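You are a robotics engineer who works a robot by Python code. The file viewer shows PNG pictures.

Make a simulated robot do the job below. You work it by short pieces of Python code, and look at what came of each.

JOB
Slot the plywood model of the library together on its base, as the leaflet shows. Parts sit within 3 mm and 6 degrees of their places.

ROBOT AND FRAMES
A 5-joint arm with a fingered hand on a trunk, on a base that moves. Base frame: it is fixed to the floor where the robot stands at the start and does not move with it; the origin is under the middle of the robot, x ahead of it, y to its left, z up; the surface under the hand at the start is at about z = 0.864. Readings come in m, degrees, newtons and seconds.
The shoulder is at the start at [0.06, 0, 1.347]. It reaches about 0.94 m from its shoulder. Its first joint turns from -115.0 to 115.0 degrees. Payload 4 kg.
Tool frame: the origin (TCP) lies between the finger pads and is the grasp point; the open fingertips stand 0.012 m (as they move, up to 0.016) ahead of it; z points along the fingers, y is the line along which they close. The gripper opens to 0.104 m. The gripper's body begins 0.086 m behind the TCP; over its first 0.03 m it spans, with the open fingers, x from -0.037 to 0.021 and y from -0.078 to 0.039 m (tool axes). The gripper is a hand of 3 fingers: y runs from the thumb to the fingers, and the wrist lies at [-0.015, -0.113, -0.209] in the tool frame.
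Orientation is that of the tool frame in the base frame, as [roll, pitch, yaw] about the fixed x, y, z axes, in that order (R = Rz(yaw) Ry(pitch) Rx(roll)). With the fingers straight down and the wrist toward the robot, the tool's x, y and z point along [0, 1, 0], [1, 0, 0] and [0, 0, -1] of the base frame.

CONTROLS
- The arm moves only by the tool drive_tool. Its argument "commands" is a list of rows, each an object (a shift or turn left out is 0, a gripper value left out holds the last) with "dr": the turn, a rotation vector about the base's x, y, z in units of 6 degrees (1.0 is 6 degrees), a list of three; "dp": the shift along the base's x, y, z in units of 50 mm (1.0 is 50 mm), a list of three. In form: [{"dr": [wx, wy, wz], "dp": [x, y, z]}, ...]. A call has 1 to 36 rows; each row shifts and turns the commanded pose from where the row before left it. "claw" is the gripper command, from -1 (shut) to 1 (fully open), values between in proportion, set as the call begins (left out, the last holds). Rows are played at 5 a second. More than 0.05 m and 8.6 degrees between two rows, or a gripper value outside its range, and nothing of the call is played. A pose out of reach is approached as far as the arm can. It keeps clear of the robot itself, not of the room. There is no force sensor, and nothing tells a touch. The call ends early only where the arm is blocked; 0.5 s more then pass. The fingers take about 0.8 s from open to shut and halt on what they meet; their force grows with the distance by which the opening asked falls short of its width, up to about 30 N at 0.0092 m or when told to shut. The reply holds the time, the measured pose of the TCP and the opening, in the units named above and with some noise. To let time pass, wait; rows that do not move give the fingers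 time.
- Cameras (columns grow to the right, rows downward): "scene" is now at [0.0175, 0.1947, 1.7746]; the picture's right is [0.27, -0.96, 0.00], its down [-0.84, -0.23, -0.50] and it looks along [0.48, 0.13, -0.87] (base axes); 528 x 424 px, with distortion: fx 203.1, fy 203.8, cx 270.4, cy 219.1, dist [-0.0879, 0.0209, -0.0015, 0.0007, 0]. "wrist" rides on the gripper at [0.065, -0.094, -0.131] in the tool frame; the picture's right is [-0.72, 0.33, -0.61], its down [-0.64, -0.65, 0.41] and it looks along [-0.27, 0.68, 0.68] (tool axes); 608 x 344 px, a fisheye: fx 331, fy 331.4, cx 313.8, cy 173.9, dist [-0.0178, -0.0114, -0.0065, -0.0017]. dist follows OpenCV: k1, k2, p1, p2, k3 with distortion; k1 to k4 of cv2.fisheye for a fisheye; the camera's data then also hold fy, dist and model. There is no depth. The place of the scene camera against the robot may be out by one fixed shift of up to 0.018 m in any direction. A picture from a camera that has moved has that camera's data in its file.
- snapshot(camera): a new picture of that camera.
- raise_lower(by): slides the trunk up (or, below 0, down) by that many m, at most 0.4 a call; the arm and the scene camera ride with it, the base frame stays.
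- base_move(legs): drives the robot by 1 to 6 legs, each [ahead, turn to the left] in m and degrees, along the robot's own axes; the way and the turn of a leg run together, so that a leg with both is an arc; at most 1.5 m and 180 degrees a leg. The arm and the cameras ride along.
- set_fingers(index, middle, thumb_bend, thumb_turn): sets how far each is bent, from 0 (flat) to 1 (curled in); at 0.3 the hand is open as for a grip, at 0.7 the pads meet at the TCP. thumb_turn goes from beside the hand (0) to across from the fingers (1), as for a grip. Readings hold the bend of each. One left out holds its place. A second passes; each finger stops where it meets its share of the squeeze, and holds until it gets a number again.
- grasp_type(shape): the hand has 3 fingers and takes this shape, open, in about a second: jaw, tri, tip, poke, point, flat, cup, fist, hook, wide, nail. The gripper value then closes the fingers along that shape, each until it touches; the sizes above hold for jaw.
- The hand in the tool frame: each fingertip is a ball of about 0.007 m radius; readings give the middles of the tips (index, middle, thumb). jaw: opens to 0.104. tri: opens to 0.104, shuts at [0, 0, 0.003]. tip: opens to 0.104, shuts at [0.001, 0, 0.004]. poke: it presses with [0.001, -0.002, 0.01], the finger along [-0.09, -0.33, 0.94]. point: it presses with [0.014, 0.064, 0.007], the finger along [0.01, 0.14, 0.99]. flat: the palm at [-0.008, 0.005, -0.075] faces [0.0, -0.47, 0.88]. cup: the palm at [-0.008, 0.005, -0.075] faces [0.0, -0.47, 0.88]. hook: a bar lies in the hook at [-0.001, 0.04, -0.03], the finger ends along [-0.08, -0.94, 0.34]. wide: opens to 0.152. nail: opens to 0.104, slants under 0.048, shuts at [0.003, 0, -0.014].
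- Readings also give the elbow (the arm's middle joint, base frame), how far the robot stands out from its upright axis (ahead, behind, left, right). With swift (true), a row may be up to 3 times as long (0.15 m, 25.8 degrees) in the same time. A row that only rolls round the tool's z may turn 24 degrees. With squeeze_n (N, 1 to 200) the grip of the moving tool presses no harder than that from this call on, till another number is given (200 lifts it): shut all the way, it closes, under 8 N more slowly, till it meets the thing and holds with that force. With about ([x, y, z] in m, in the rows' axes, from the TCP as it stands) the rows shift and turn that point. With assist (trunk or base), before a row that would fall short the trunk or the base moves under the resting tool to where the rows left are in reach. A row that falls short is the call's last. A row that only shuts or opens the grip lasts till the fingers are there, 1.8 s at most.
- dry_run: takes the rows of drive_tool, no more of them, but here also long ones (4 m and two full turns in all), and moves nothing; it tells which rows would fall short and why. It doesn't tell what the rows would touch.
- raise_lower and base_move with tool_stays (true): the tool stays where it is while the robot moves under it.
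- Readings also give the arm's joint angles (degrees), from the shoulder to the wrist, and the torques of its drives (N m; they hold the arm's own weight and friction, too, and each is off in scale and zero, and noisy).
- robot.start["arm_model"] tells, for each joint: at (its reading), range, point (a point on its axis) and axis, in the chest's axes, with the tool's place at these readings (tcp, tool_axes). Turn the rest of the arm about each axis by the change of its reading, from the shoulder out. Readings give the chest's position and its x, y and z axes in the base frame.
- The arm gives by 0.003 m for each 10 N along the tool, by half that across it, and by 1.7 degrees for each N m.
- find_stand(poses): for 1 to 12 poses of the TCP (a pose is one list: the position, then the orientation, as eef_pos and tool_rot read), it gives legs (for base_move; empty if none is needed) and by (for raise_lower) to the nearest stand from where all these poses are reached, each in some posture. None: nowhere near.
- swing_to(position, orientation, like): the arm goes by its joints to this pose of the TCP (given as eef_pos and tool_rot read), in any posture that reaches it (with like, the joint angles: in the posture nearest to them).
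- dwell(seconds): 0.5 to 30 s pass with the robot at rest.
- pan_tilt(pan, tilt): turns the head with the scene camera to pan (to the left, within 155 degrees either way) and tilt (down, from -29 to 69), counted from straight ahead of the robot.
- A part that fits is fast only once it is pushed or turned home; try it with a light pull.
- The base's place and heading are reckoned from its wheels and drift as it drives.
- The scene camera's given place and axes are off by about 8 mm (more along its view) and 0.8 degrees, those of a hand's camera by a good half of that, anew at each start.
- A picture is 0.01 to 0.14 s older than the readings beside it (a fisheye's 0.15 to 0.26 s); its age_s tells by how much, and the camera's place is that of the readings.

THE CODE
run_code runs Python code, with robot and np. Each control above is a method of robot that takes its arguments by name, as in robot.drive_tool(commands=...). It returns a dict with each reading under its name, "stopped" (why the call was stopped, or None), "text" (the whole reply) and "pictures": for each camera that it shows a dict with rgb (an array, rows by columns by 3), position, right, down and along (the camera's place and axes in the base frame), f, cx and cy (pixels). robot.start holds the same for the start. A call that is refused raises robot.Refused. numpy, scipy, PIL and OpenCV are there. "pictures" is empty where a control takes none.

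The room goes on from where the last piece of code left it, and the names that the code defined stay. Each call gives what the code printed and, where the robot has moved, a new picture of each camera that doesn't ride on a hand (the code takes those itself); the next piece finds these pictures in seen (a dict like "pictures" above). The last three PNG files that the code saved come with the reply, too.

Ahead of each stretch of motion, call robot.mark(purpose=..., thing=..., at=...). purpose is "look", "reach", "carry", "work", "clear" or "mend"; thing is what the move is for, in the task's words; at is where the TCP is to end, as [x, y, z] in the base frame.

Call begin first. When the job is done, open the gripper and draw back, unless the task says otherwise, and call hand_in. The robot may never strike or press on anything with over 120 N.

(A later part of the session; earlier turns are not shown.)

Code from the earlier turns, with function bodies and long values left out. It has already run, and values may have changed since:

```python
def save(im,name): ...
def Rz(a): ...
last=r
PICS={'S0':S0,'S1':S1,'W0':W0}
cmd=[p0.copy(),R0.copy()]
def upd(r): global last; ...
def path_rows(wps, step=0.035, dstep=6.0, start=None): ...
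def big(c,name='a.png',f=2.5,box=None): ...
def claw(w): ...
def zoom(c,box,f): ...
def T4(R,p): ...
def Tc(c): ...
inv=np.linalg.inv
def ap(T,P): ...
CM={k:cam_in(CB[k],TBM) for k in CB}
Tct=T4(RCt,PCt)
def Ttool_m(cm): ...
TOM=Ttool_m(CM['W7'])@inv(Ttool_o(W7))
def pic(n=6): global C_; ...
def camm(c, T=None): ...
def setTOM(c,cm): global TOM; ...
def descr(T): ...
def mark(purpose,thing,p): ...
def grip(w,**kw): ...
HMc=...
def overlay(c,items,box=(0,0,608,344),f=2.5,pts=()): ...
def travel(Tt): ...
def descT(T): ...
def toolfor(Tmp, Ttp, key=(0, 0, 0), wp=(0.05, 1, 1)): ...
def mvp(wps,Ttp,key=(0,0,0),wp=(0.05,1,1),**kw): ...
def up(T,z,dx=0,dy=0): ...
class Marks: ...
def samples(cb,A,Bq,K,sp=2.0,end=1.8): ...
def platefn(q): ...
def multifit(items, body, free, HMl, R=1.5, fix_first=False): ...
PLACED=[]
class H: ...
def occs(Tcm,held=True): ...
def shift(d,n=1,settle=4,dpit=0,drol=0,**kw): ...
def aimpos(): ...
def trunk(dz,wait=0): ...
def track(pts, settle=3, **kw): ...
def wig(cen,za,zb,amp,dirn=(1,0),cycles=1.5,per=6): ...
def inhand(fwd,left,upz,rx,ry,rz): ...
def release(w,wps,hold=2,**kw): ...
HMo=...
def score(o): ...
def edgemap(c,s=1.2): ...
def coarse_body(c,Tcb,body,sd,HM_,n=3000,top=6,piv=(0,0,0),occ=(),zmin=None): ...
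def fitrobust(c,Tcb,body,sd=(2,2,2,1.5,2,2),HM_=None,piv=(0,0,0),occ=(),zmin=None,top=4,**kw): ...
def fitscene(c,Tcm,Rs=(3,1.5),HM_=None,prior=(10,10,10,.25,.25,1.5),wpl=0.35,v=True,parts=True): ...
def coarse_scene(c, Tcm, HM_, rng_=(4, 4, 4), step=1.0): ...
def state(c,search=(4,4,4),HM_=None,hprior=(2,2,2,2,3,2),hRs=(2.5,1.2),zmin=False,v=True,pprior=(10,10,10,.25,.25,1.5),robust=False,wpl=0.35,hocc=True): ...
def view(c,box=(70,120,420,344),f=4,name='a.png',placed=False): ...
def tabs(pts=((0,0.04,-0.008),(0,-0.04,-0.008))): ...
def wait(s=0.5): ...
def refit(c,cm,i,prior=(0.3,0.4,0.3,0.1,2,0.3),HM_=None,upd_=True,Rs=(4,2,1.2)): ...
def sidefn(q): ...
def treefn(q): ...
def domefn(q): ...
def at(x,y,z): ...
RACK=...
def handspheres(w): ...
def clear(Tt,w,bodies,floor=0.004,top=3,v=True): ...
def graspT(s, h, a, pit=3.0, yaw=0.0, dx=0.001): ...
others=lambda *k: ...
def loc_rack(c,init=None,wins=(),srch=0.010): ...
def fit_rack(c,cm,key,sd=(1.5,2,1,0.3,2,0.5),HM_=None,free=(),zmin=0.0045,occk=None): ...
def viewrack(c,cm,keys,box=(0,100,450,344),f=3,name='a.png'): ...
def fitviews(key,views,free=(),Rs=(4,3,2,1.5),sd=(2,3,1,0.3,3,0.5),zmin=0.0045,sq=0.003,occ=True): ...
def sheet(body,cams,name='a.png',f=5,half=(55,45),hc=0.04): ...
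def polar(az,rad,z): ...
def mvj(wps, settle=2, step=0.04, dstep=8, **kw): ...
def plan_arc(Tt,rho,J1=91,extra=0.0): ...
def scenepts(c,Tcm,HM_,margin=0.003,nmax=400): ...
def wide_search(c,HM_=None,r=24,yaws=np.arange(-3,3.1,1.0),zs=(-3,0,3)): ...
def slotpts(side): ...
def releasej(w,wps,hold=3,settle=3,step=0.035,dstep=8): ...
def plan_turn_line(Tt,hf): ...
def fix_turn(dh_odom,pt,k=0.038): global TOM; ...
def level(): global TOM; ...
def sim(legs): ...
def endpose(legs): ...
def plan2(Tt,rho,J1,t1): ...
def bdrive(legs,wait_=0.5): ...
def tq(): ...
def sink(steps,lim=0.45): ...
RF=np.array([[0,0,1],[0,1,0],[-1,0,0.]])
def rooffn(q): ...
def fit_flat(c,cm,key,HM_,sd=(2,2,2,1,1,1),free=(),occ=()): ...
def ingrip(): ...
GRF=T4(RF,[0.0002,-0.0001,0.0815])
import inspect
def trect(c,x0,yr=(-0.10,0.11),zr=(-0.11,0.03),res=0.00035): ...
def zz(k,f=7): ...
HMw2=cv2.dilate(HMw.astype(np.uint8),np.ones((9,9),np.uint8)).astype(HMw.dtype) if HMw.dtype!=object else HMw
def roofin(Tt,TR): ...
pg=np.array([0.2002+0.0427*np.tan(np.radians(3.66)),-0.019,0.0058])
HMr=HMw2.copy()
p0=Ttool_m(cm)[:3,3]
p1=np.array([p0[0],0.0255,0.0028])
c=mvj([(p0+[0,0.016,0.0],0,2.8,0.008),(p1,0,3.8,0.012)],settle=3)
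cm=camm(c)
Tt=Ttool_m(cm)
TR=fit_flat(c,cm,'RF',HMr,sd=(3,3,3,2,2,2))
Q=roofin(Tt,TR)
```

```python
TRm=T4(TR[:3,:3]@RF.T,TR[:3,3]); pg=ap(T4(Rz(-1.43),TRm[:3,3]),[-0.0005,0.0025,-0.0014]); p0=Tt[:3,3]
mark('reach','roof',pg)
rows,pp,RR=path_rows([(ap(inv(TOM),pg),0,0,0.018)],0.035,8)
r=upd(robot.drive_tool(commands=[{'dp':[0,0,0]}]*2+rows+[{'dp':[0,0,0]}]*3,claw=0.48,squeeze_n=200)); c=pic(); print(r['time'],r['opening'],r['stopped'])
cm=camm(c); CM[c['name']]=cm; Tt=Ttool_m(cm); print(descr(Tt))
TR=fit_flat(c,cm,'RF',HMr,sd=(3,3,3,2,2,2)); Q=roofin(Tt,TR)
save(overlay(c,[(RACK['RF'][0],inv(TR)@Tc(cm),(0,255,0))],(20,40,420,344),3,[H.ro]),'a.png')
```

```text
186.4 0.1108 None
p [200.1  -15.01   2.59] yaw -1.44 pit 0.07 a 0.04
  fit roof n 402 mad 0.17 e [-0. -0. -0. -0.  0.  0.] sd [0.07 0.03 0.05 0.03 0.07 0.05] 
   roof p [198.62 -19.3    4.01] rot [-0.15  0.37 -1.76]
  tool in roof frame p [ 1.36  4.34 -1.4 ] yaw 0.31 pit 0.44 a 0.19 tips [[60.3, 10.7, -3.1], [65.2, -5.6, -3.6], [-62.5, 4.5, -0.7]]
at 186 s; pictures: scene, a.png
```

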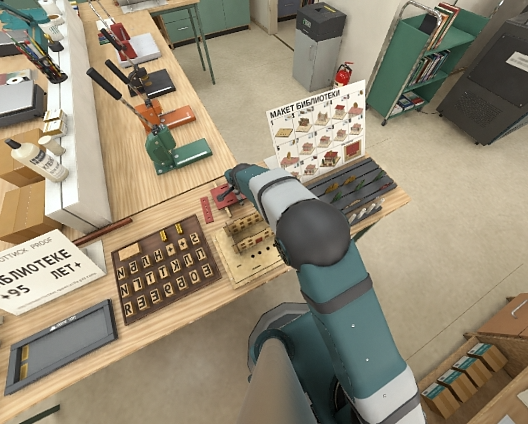

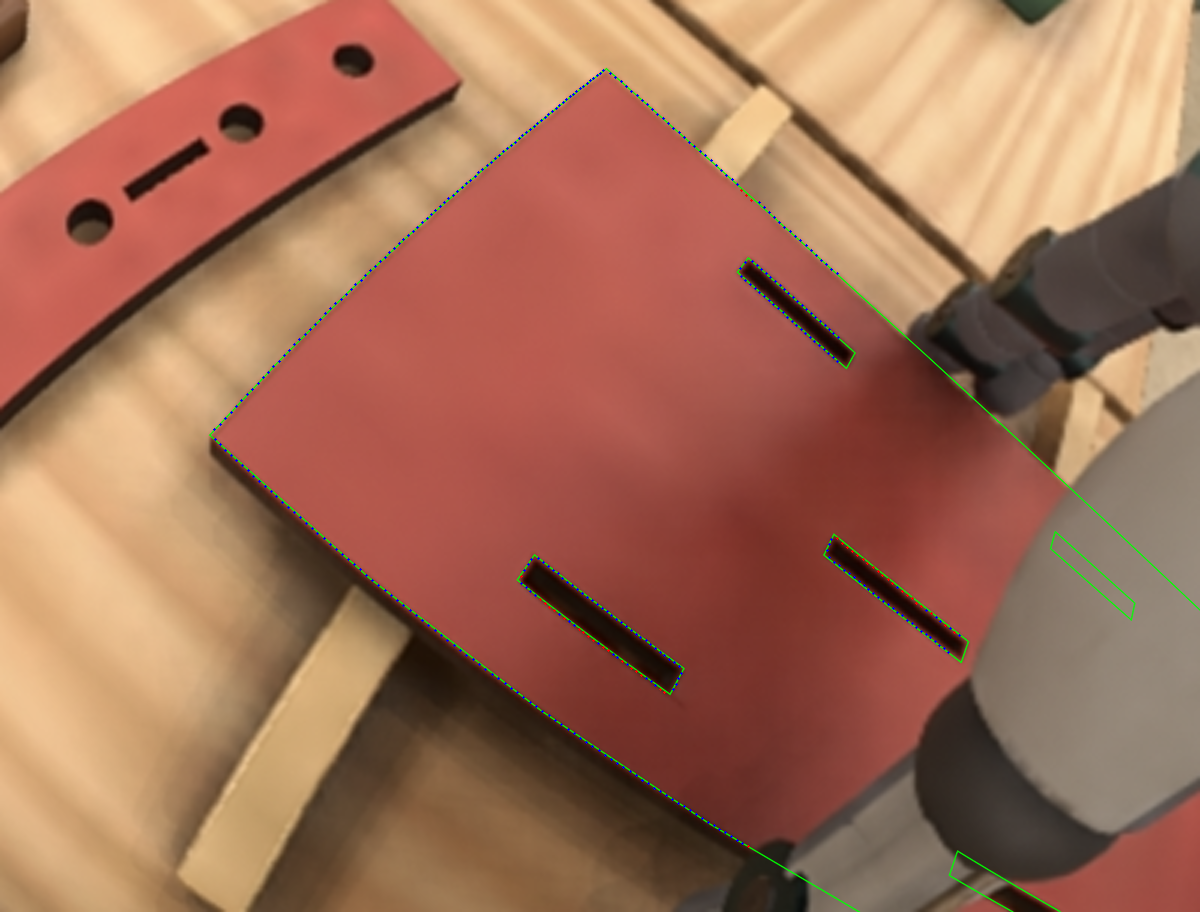

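```python
c=grip(None,n=3,squeeze_n=6); cg=c
mark('carry','roof',[0,0.0,0.089])
p,R=cmd
r=upd(robot.drive_tool(commands=[{'dp':[0,0,0.07]},{'dp':[0,0,0.07]},{'dp':[0,0,0]}])); c1=pic(2); print(r['time'],r['opening'],r['fingertips'])
r=upd(robot.dwell(seconds=1.0)); c2=pic(2); print(r['time'],r['opening'],r['fingertips'])
HMr=HMw2.copy(); HMr[135:200,305:400]=True; HMr[270:,255:420]=True
for cc in (cg,c1,c2):
    cm=camm(cc); CM[cc['name']]=cm; Tt=Ttool_m(cm); RACK['RF']=(RACK['RF'][0],Tt@inv(Q)@T4(RF,[0,0,0]))
    TR=fit_flat(cc,cm,'RF',HMr,sd=(3,3,3,2,2,2)); Q=inv(T4(TR[:3,:3]@RF.T,TR[:3,3]))@Tt
    print('  tool in roof frame',descr(Q),'tips',(ap(Q,np.array(cc['r']['fingertips']))*1e3).round(1).tolist())
c=c2
save(overlay(c,[(RACK['RF'][0],inv(TR)@Tc(cm),(0,255,0))],(20,40,420,344),3,[H.ro]),'a.png')
```

```text
W88 t 187.7  open 0.0989 [[0.0059, 0.0551, 0.0042], [-0.0113, 0.0518, 0.0038], [-0.0004, -0.062, 0.0009]] [0.33, 0.35, 0.33, 0.97] tq [-0.36, -21.16, -6.31, -0.83, 0.07]
188.5 0.0927 [[0.0062, 0.0527, 0.005], [-0.0109, 0.0514, 0.0039], [-0.0004, -0.062, 0.0009]]
189.5 0.0926 [[0.0062, 0.0527, 0.005], [-0.0109, 0.0514, 0.0039], [-0.0004, -0.062, 0.0009]]
  fit roof n 411 mad 0.19 e [-0.01 -0.   -0.01  0.    0.01  0.  ] sd [0.07 0.03 0.05 0.03 0.08 0.06] 
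   roof p [193.14 -19.44   3.87] rot [-0.18  0.25 -1.23]
  tool in roof frame p [ 6.67  4.57 -1.19] yaw -0.22 pit 0.30 a 0.22 tips [[61.8, 10.3, -5.1], [58.4, -6.9, -4.8], [-55.3, 4.4, -2.4]]
  fit roof n 411 mad 0.19 e [-0. -0. -0.  0.  0.  0.] sd [0.07 0.04 0.05 0.03 0.08 0.06] 
   roof p [192.79 -20.99   9.47] rot [-1.87  0.92 -1.16]
  tool in roof frame p [6.29 4.58 0.31] yaw -0.20 pit 1.00 a 2.02 tips [[59.1, 10.8, -3.5], [57.7, -6.4, -3.1], [-55.7, 4.4, -1.7]]
  fit roof n 413 mad 0.17 e [ 0.  0.  0. -0. -0. -0.] sd [0.06 0.04 0.05 0.03 0.07 0.05] 
   roof p [193.04 -21.02   9.87] rot [-3.03  1.61 -1.14]
  tool in roof frame p [ 6.02  4.62 -0.05] yaw -0.25 pit 1.66 a 3.19 tips [[58.9, 10.9, -3.2], [57.5, -6.3, -3.1], [-55.9, 4.5, -2.8]]
at 190 s; pictures: scene, a.png
```

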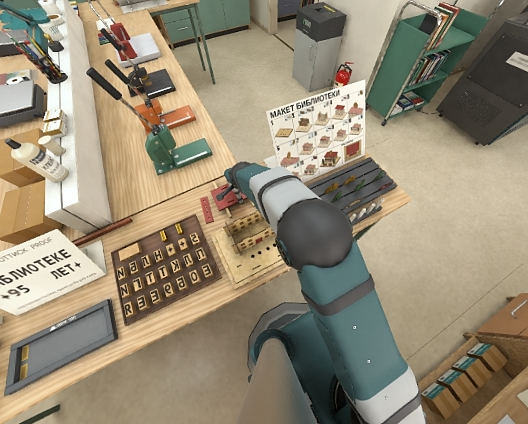

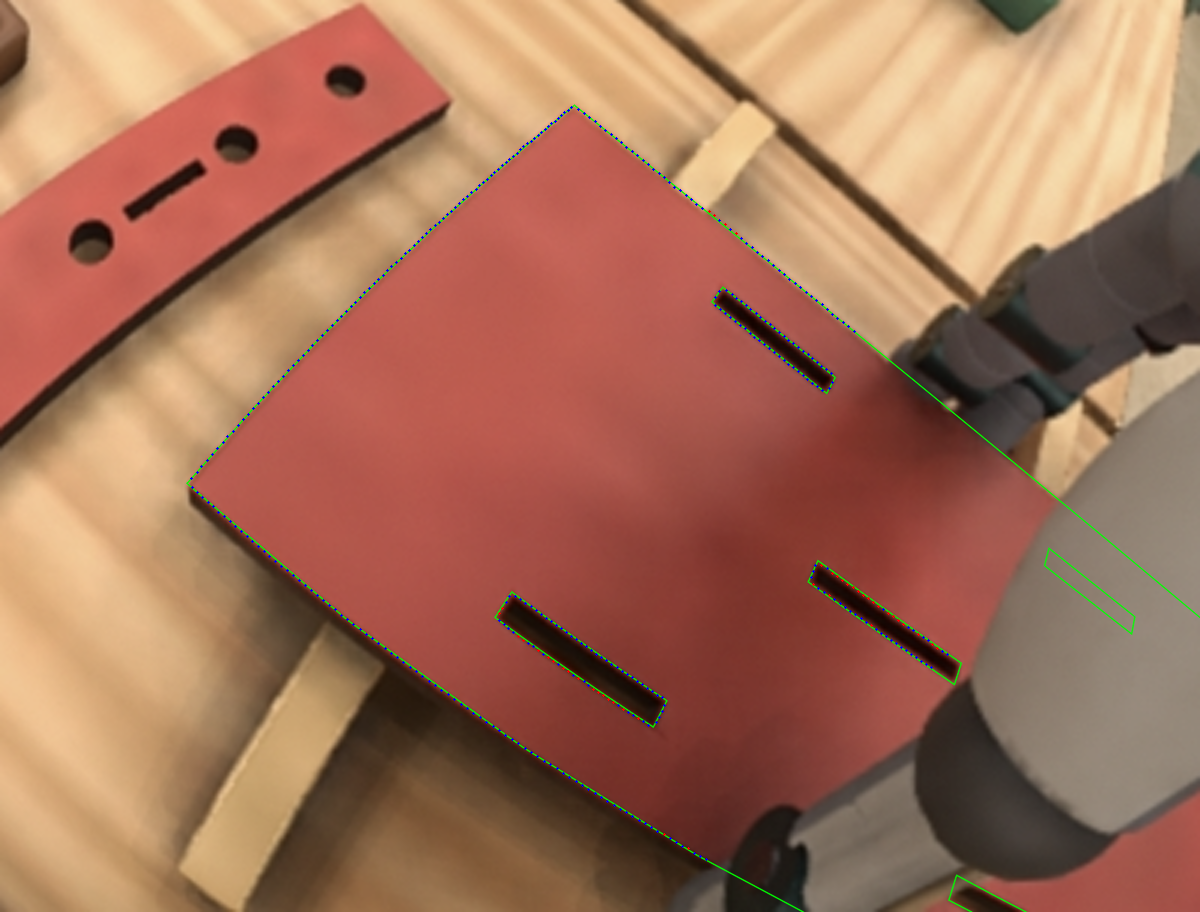

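```python
def roofstate(cc,HM_=None):
    global Q,TR
    cm=camm(cc); CM[cc['name']]=cm; Tt=Ttool_m(cm); RACK['RF']=(RACK['RF'][0],Tt@inv(Q)@T4(RF,[0,0,0]))
    TR=fit_flat(cc,cm,'RF',HMr if HM_ is None else HM_,sd=(3,3,3,2,2,2)); Q=inv(T4(TR[:3,:3]@RF.T,TR[:3,3]))@Tt
    print('  t',cc['r']['time'],'tool in roof frame',descr(Q),'tips',(ap(Q,np.array(cc['r']['fingertips']))*1e3).round(1).tolist()); return cm
rr=robot.snapshot(camera='wrist'); print({k:v for k,v in rr.items() if k in('time','opening','fingertips')}, rr['text'][:300])
c=pic(4); cm=roofstate(c)
save(overlay(c,[(RACK['RF'][0],inv(TR)@Tc(cm),(0,255,0))],(220,100,420,344),5,[H.ro]),'a.png')
```

```text
{} taken
  fit roof n 413 mad 0.17 e [-0. -0. -0. -0. -0. -0.] sd [0.06 0.04 0.05 0.03 0.07 0.05] 
   roof p [193.04 -21.02   9.87] rot [-3.03  1.61 -1.14]
  t 189.5 tool in roof frame p [ 6.02  4.62 -0.05] yaw -0.25 pit 1.66 a 3.19 tips [[58.9, 10.9, -3.2], [57.5, -6.3, -3.1], [-55.9, 4.5, -2.8]]
at 190 s; pictures: a.png
```

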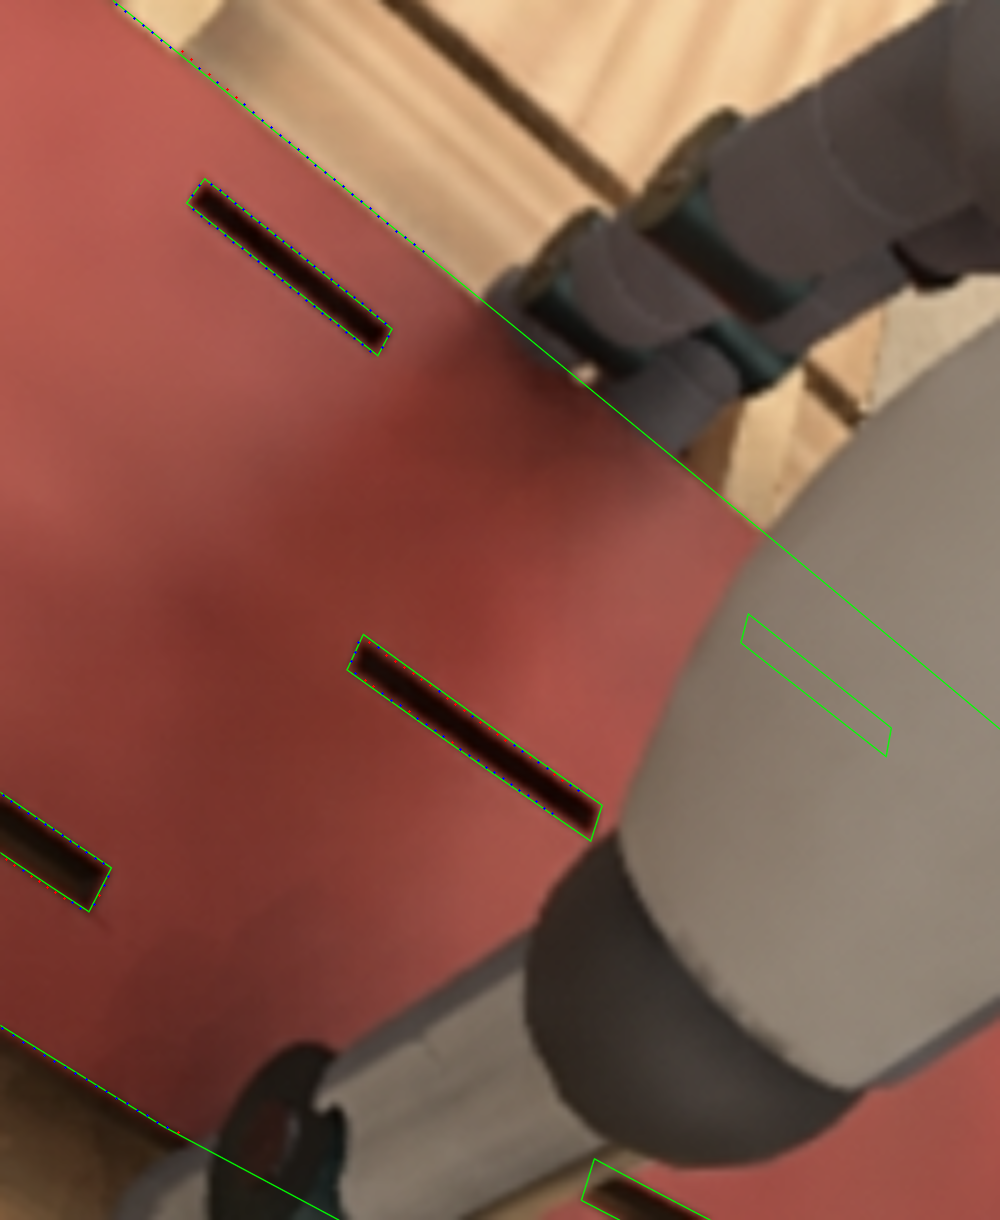

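```python
r=upd(robot.drive_tool(commands=[{'dp':[0,0,0.12]},{'dp':[0,0,0]},{'dp':[0,0,0]},{'dp':[0,0,0]}])); c1=pic(2); print(r['time'],r['opening'],r['fingertips'])
r=upd(robot.dwell(seconds=0.8)); c=pic(2); print(r['time'],r['opening'],r['fingertips'])
roofstate(c1); cm=roofstate(c)
save(overlay(c,[(RACK['RF'][0],inv(TR)@Tc(cm),(0,255,0))],(20,40,420,344),3,[H.ro]),'a.png')
```

```text
190.4 0.0926 [[0.0062, 0.0527, 0.005], [-0.0109, 0.0514, 0.0039], [-0.0004, -0.062, 0.0009]]
191.2 0.0926 [[0.0062, 0.0527, 0.005], [-0.0109, 0.0514, 0.0039], [-0.0004, -0.062, 0.0009]]
  fit roof n 413 mad 0.17 e [ 0.  0.  0.  0. -0. -0.] sd [0.07 0.04 0.05 0.03 0.07 0.06] 
   roof p [193.51 -19.5   15.64] rot [-3.22  1.64 -1.16]
  t 190.4 tool in roof frame p [ 5.98  4.59 -0.02] yaw -0.26 pit 1.68 a 3.28 tips [[58.8, 10.8, -3.1], [57.4, -6.3, -3.0], [-56.0, 4.5, -2.8]]
  fit roof n 413 mad 0.17 e [ 0.  0. -0.  0. -0. -0.] sd [0.06 0.04 0.05 0.03 0.07 0.06] 
   roof p [193.65 -19.49  15.54] rot [-3.18  1.64 -1.17]
  t 191.2 tool in roof frame p [ 5.98  4.59 -0.01] yaw -0.26 pit 1.68 a 3.24 tips [[58.8, 10.8, -3.1], [57.4, -6.3, -3.0], [-56.0, 4.5, -2.8]]
at 191 s; pictures: scene, a.png
```

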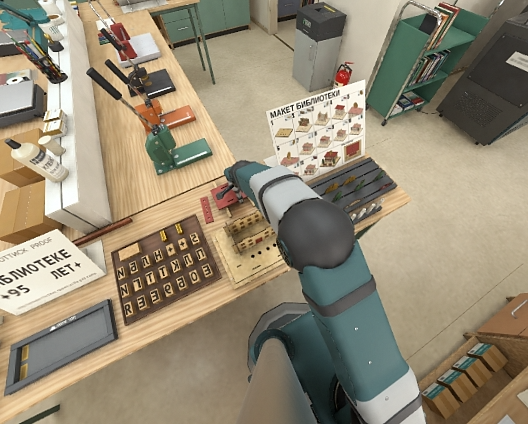

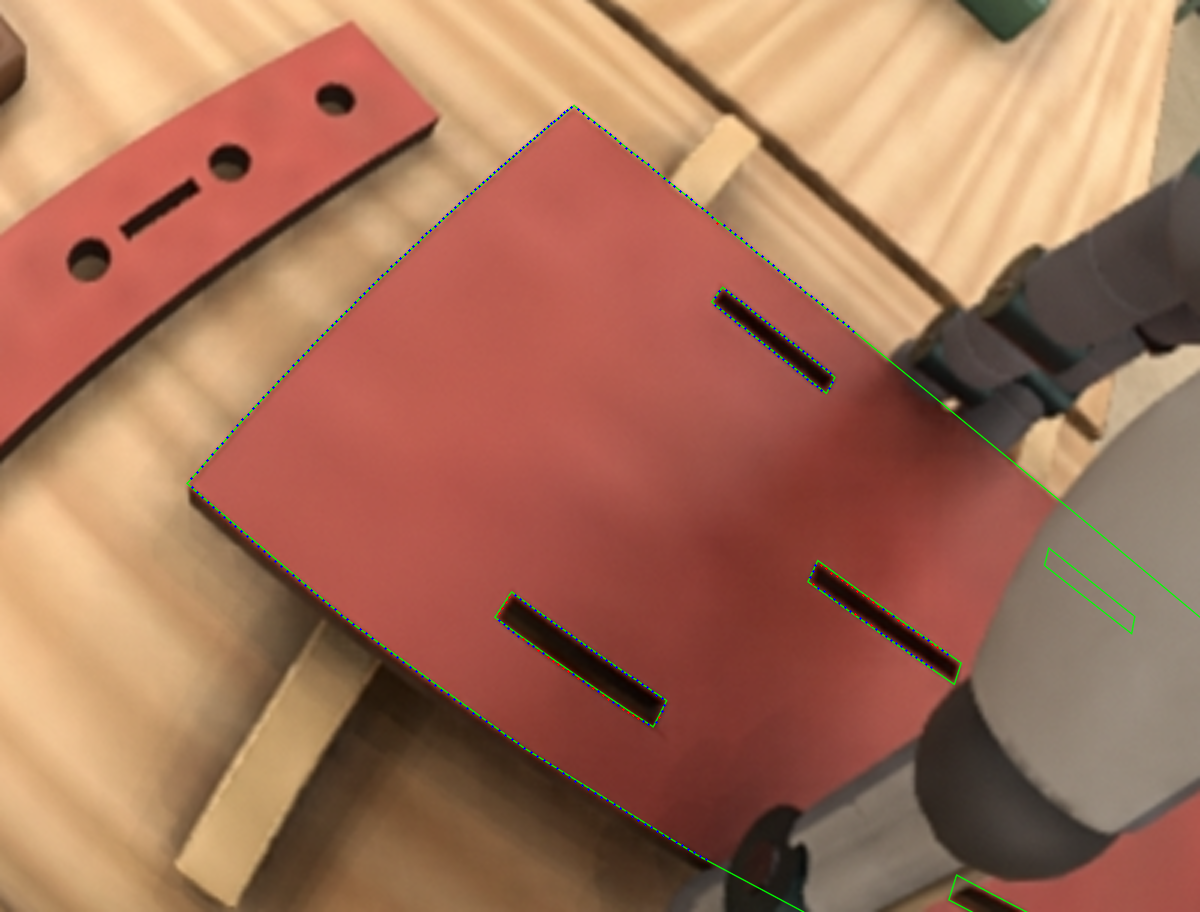

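```python
H.body=RACK['RF'][0]; H.Tcb=inv(TR)@Tc(cm); H.Ttp=Tct@inv(H.Tcb); H.goal=GRF
level()
pe=np.array([0.006,0.0016,0.0985]); p0=ap(TOM,cmd[0])
mark('carry','roof',[0.006,0.0016,0.082])
c=mvj([(p0+[0,0,0.012],0.3,0,0.012),((0.194,-0.014,0.05),1,0,0.024),((0.175,-0.012,0.085),1.7,0,0.04),((0.14,-0.009,0.109),1.7,0,0.045),((0.06,-0.003,0.111),1.7,0,0.042),((0.027,0,0.107),1.7,0,0.034),((0.011,0.0012,0.102),1.7,0,0.02),(pe,1.7,0,0.01)],settle=3)
print(last['fingertips'])
big(c,'a.png',2)
```

```text
W94 t 193.7   open 0.0998 J [-90.0, 18.1, 123.7, -0.7, -0.4]
[[0.0062, 0.0527, 0.005], [-0.0109, 0.0505, 0.0052], [-0.0004, -0.062, 0.0009]]
at 194 s; pictures: scene, a.png
```

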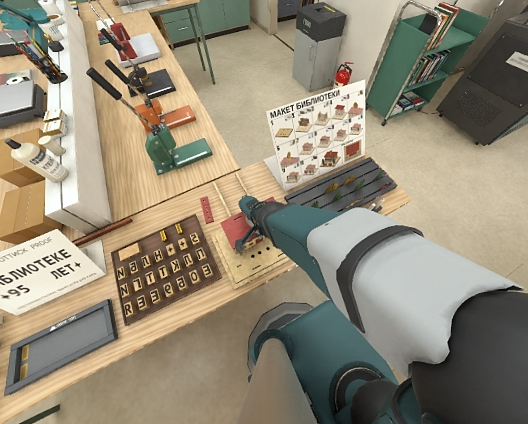

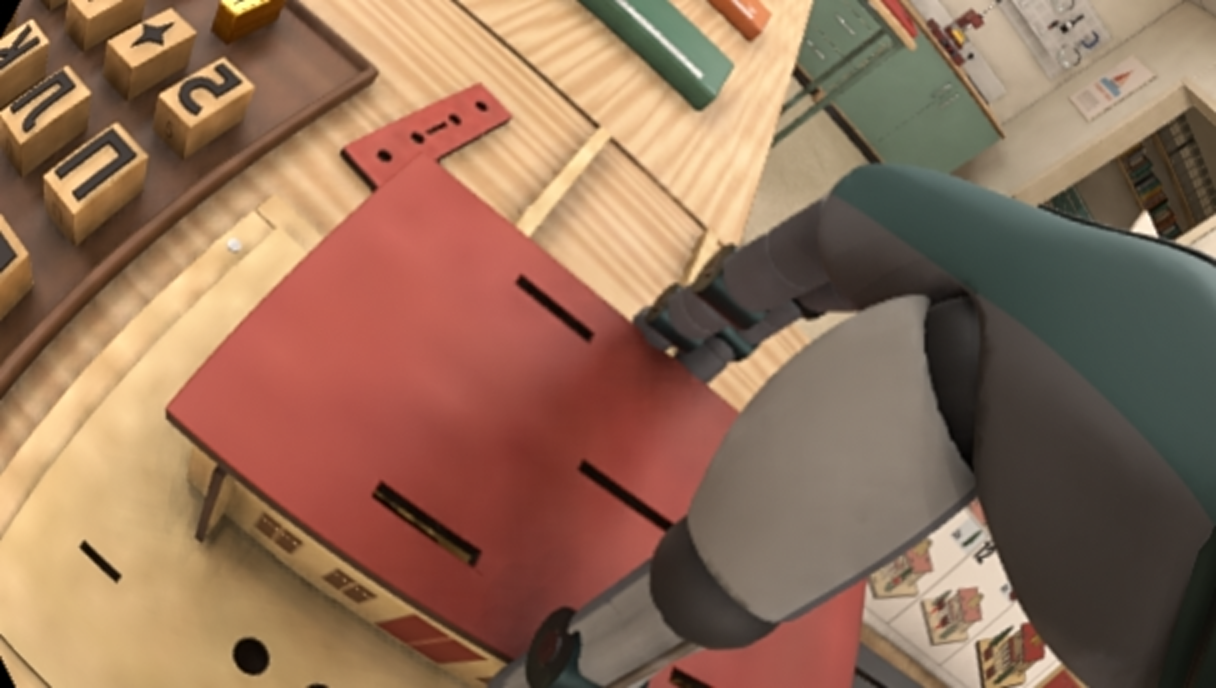

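```python
HMr[230:344,245:440]=HMr[230:344,245:440]|(np.add.outer(np.arange(230,344),np.arange(245,440))>575)
cm=state(c,search=(6,6,6),HM_=HMr,robust=True,hprior=(2,2,2,2,2,2),wpl=0.6)
view(c,(20,60,400,344),3.5,placed=True)
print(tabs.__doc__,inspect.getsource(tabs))
for b,Tp in PLACED: print(b.name,descT(Tp))
```

```text
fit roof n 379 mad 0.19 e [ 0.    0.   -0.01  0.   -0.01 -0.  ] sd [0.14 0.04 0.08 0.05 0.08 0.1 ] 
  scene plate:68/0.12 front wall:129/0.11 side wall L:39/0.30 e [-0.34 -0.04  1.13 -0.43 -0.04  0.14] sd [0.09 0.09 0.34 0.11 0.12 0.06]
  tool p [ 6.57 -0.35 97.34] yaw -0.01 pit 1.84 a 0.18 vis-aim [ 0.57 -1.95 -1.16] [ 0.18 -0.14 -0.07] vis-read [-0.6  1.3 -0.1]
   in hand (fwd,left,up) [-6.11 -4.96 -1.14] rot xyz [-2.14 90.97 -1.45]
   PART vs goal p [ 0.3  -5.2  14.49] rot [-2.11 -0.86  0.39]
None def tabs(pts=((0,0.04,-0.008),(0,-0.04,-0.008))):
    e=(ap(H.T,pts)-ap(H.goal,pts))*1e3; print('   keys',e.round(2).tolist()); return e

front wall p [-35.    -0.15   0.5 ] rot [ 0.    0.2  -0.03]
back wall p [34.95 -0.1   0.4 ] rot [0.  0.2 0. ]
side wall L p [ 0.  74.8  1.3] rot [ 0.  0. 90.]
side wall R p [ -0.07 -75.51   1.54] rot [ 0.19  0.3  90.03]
at 194 s; pictures: a.png
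```

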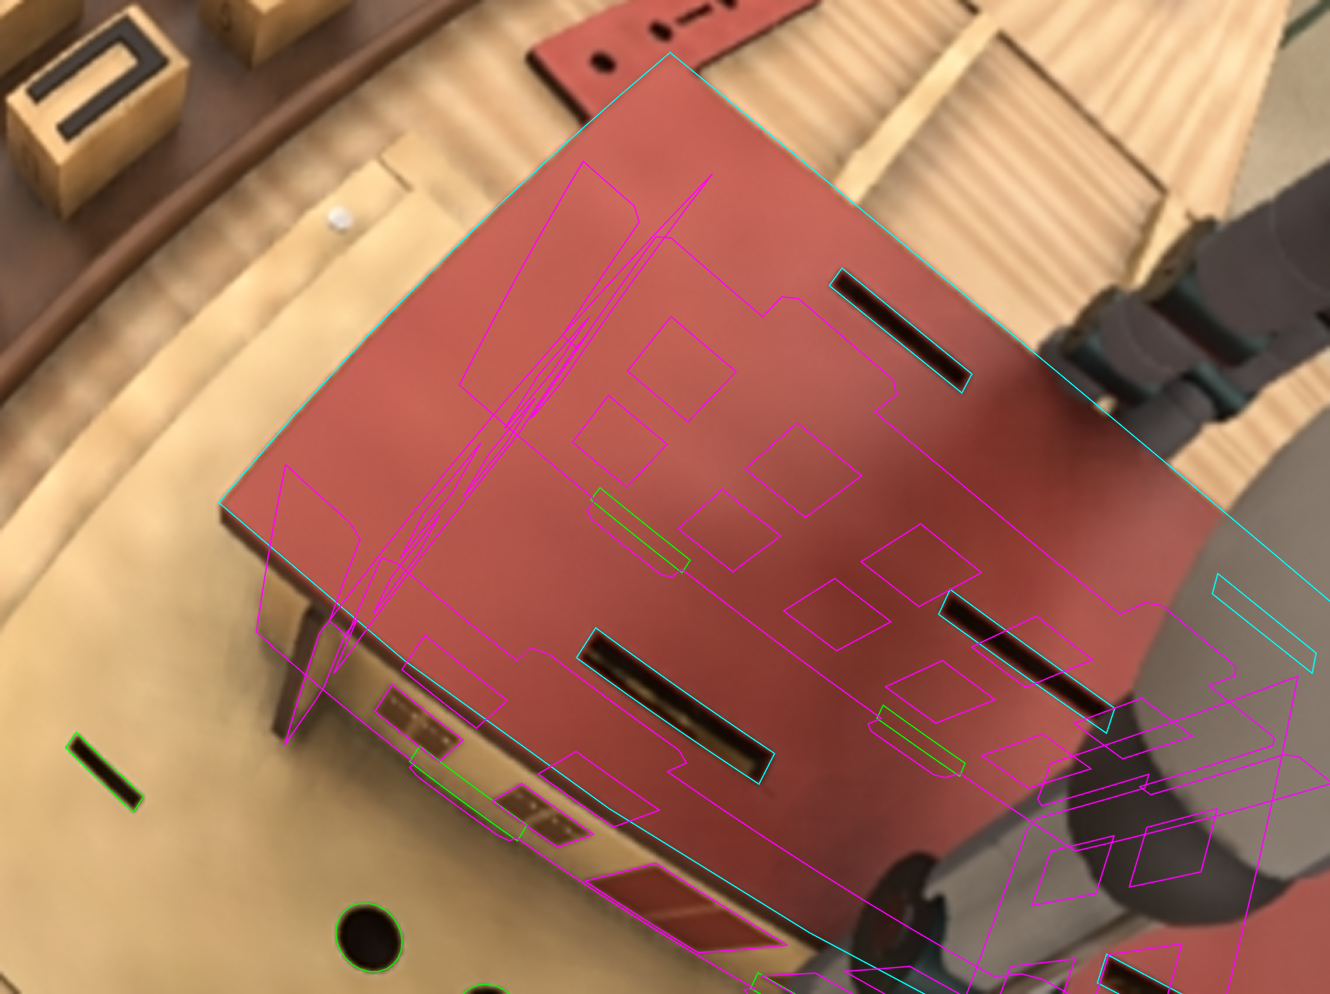

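```python
RK=[(0,s*0.04,t*0.035) for s in (1,-1) for t in (1,-1)]
print(ap(H.goal,RK).round(4))
c=mvp([(up(GRF,0.0125),0.004)],H.Ttp,wp=(1,1,0.03),settle=4)
cm=state(c,search=(3,3,3),HM_=HMr,robust=True,hprior=(2,2,2,2,2,2),wpl=0.6); tabs(RK)
save(zoom(c,(150,210,270,310),9),'a.png')
```

```text
[[ 0.0352  0.0399  0.0815]
 [-0.0348  0.0399  0.0815]
 [ 0.0352 -0.0401  0.0815]
 [-0.0348 -0.0401  0.0815]]
 part turn left [ 0.    0.   -1.46]
W95 t 195.0   | rd-cmd [-1.59  1.42 -0.5 ] [0.03 0.39 0.19] res [-0. -0. -0.] open 0.0906 tq [-0.25, -12.6, -5.47, -0.72, 0.04]
  fit roof n 367 mad 0.17 e [ 0.06  0.01  0.04 -0.01 -0.03  0.02] sd [0.16 0.04 0.1  0.05 0.09 0.09] 
  scene plate:63/0.10 front wall:103/0.34 back wall:38/0.30 side wall L:35/0.41 e [ 0.19 -0.41 -0.29 -0.03 -0.1  -0.13] sd [0.09 0.1  0.21 0.11 0.11 0.07]
  tool p [ 6.7  5.6 95.1] yaw -0.11 pit 0.50 a 0.88 vis-aim [ 0.38  0.8  -0.23] [0.05 0.48 0.32] vis-read [ 2.  -0.6  0.3]
   in hand (fwd,left,up) [ -4.73  -5.73 -12.26] rot xyz [-0.4  91.07 -0.27]
   PART vs goal p [1.87 0.17 1.21] rot [ 0.45  0.57 -0.02]
   keys [[1.88, 0.16, 1.18], [1.88, 0.18, 1.87], [1.85, 0.16, 0.55], [1.85, 0.19, 1.24]]
at 199 s; pictures: scene, a.png
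```

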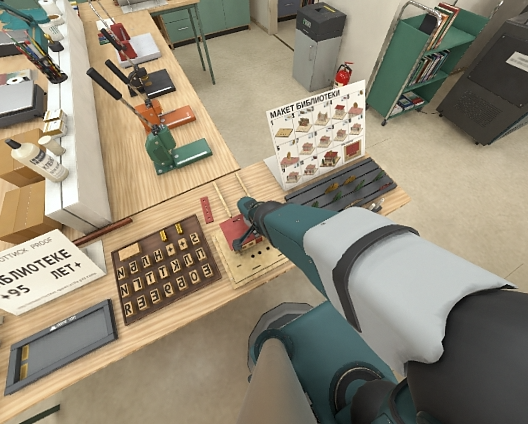

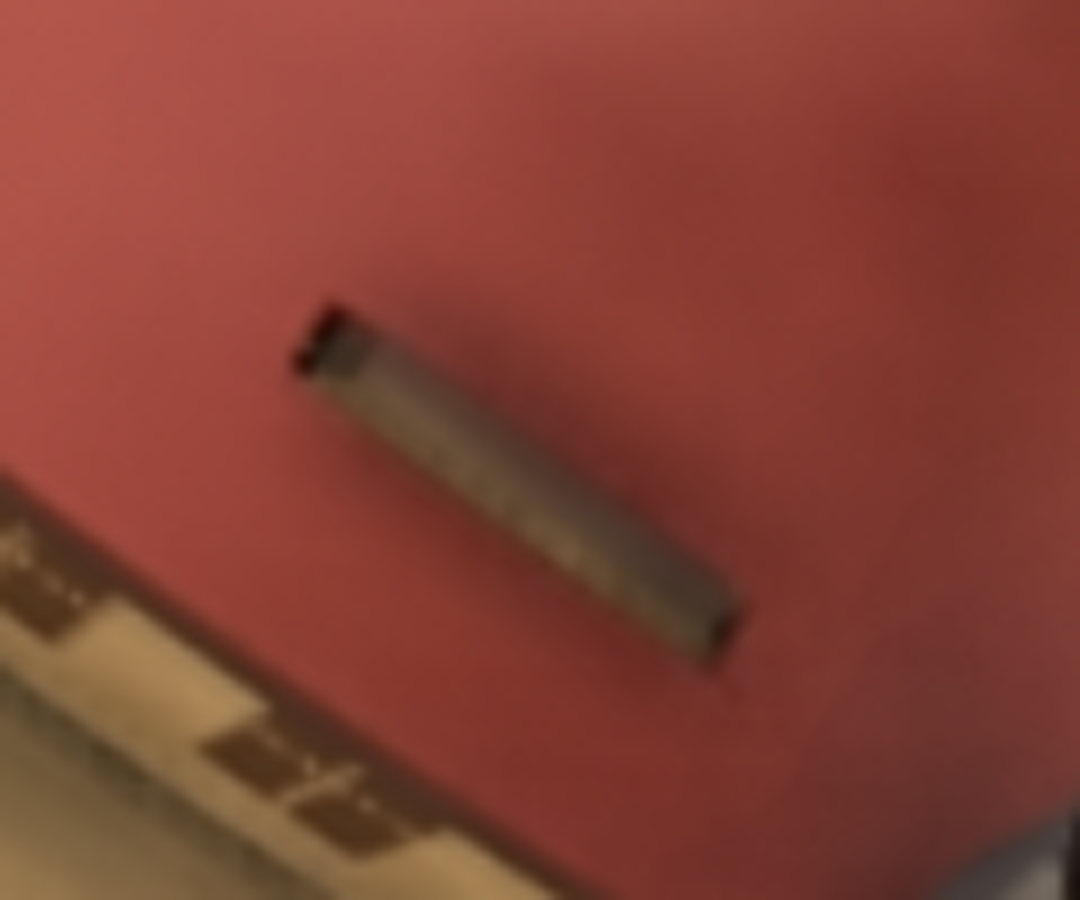

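```python
c=pic(); HMu=HMc|HMo
H.Tcb=inv(GRF)@Tc(camm(c))
cm=state(c,search=(3,3,3),HM_=HMu,robust=True,hprior=(2,2,2,2,2,2),wpl=0.6); tabs(RK)
save(zoom(c,(20,60,420,344),3.3),'b.png'); view(c,(20,60,420,344),3.3,placed=True)
```

```text
fit roof n 306 mad 0.09 e [-0.01 -0.   -0.   -0.    0.01  0.  ] sd [0.1  0.05 0.09 0.05 0.12 0.09] 
  scene plate:61/0.21 front wall:122/0.35 back wall:23/0.31 side wall L:37/0.18 e [-0.92 -0.22  0.22  0.18  0.47 -0.48] sd [0.11 0.11 0.24 0.11 0.09 0.08]
  tool p [ 6.84  6.17 91.91] yaw 0.37 pit 0.96 a 0.70  vis-read [ 0.1  0.6 -3.2]
   in hand (fwd,left,up) [ -4.52  -5.67 -12.37] rot xyz [-0.46 90.95 -0.28]
   PART vs goal p [ 2.37  0.72 -2.1 ] rot [ 0.23 -0.01  0.49]
   keys [[2.02, 1.02, -1.93], [2.02, 0.42, -1.95], [2.71, 1.03, -2.25], [2.71, 0.43, -2.27]]
at 204 s; pictures: b.png, a.png
```

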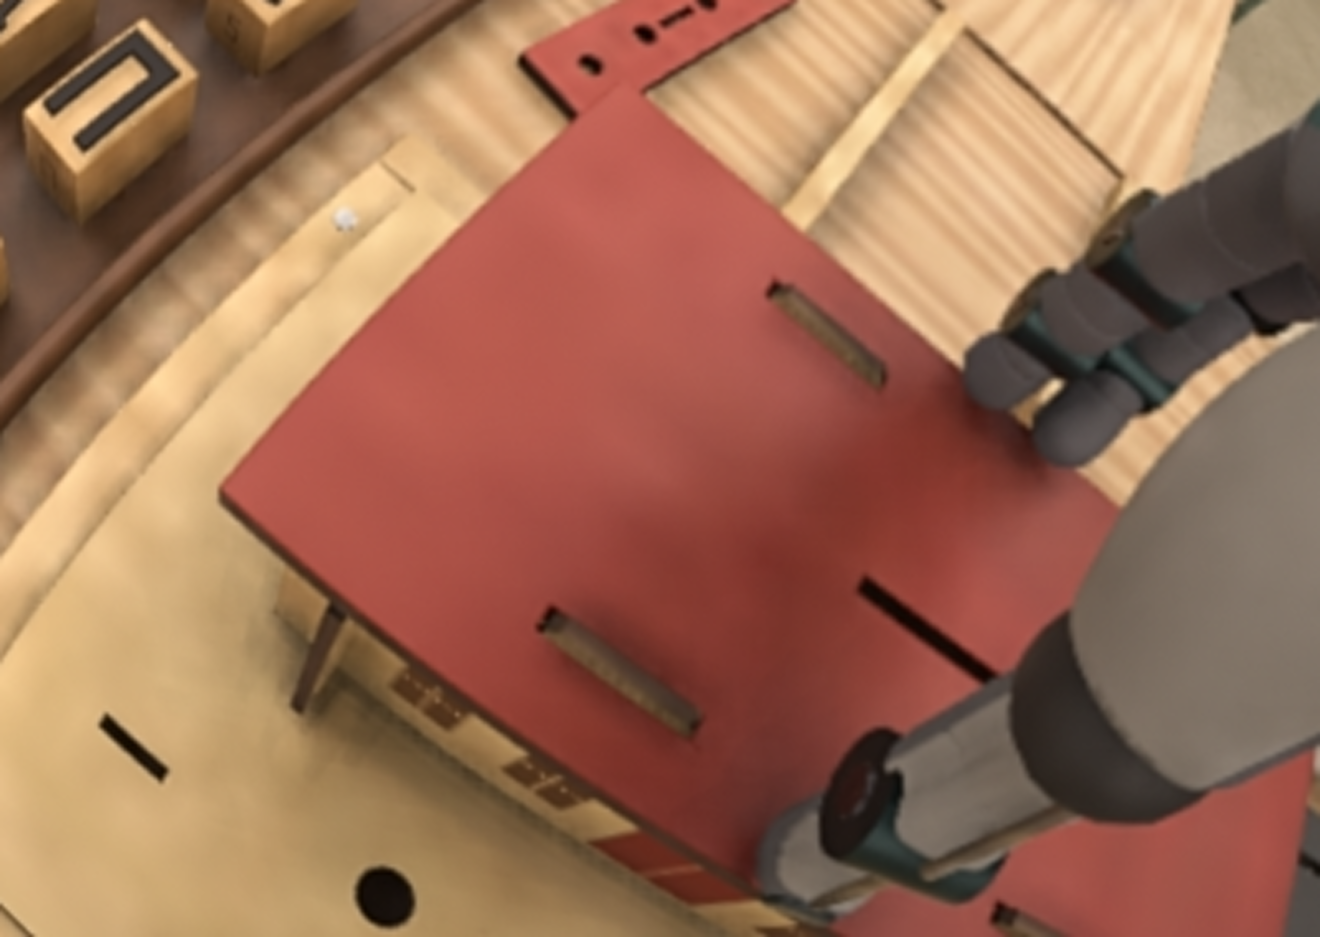

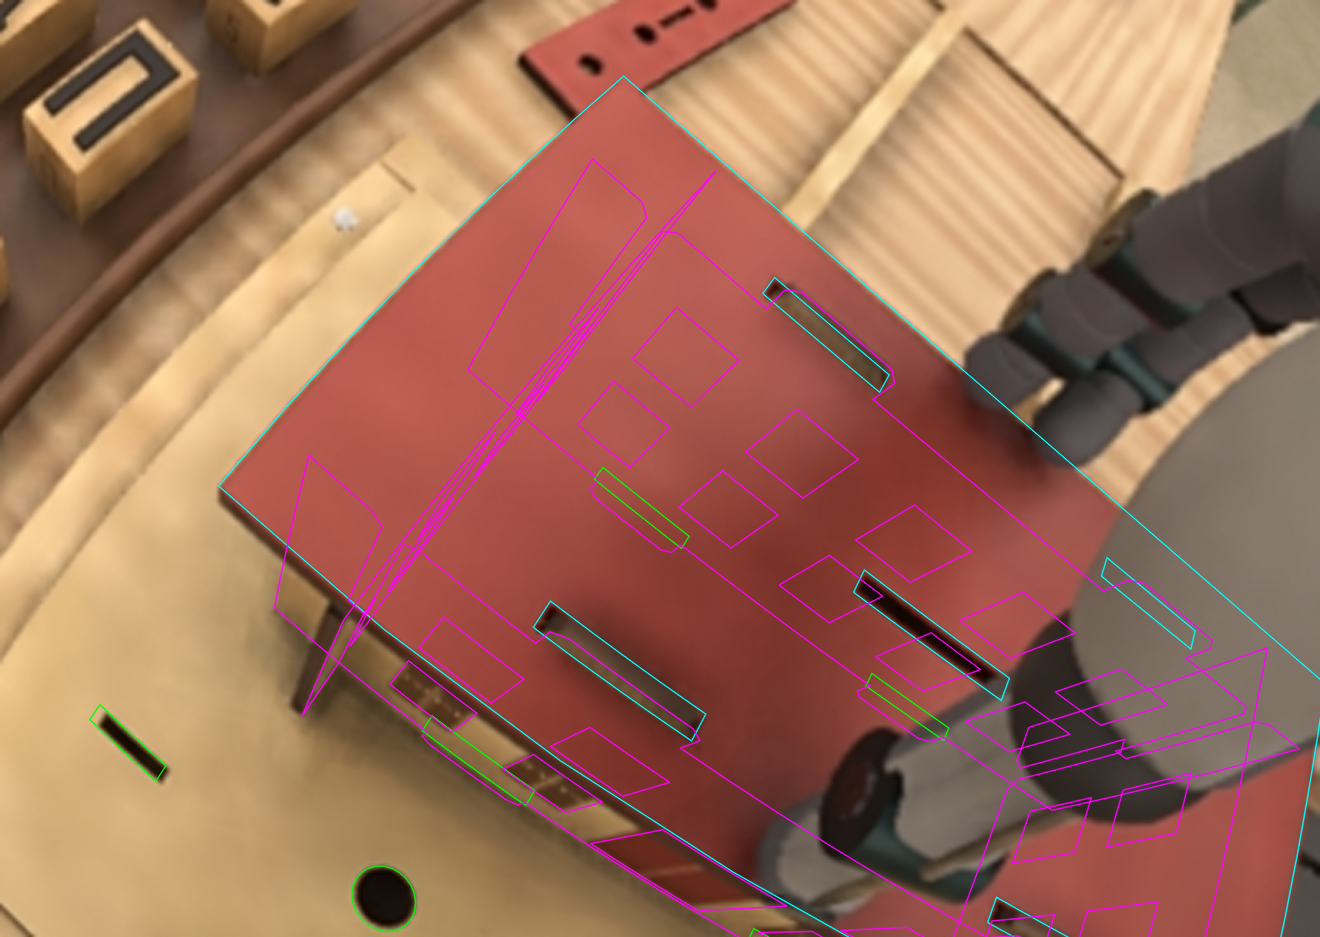

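```python
H.body=None; setTOM(PICS['W95'],CM['W95']); level()
mark('clear','roof',[-0.005,-0.0,0.17])
r=upd(robot.grasp_type(shape='jaw')); c=pic(1)
c=mvj([((0.006,0.005,0.12),0.5,0.5,0.025),((-0.005,0.0,0.17),0,0,0.05)],settle=3,claw=claw(0.018),squeeze_n=200)
PLACED.append((RACK['RF'][0],GRF.copy())) if len(PLACED)==4 else None
cm=state(c,search=(5,5,5),HM_=HMo)
view(c,(20,100,420,344),3.3,placed=True); big(c,'b.png',2)
```

```text
W98 t 208.4   open 0.0186 J [-90.2, 8.3, 121.5, 13.0, 0.3]
  scene plate:95/0.14 front wall:68/0.48 back wall:13/1.44 side wall L:19/0.35 roof:329/0.29 e [-0.32 -0.07 -0.35 -0.56 -0.13 -0.17] sd [0.09 0.11 0.27 0.12 0.1  0.07]
  tool p [ -5.1    1.05 168.16] yaw -0.05 pit 0.08 a 0.64 vis-aim [-0.1   1.05 -1.84] [ 0.64 -0.09  0.17] vis-read [-0.3  0.4 -3.6]
at 208 s; pictures: scene, a.png, b.png
```

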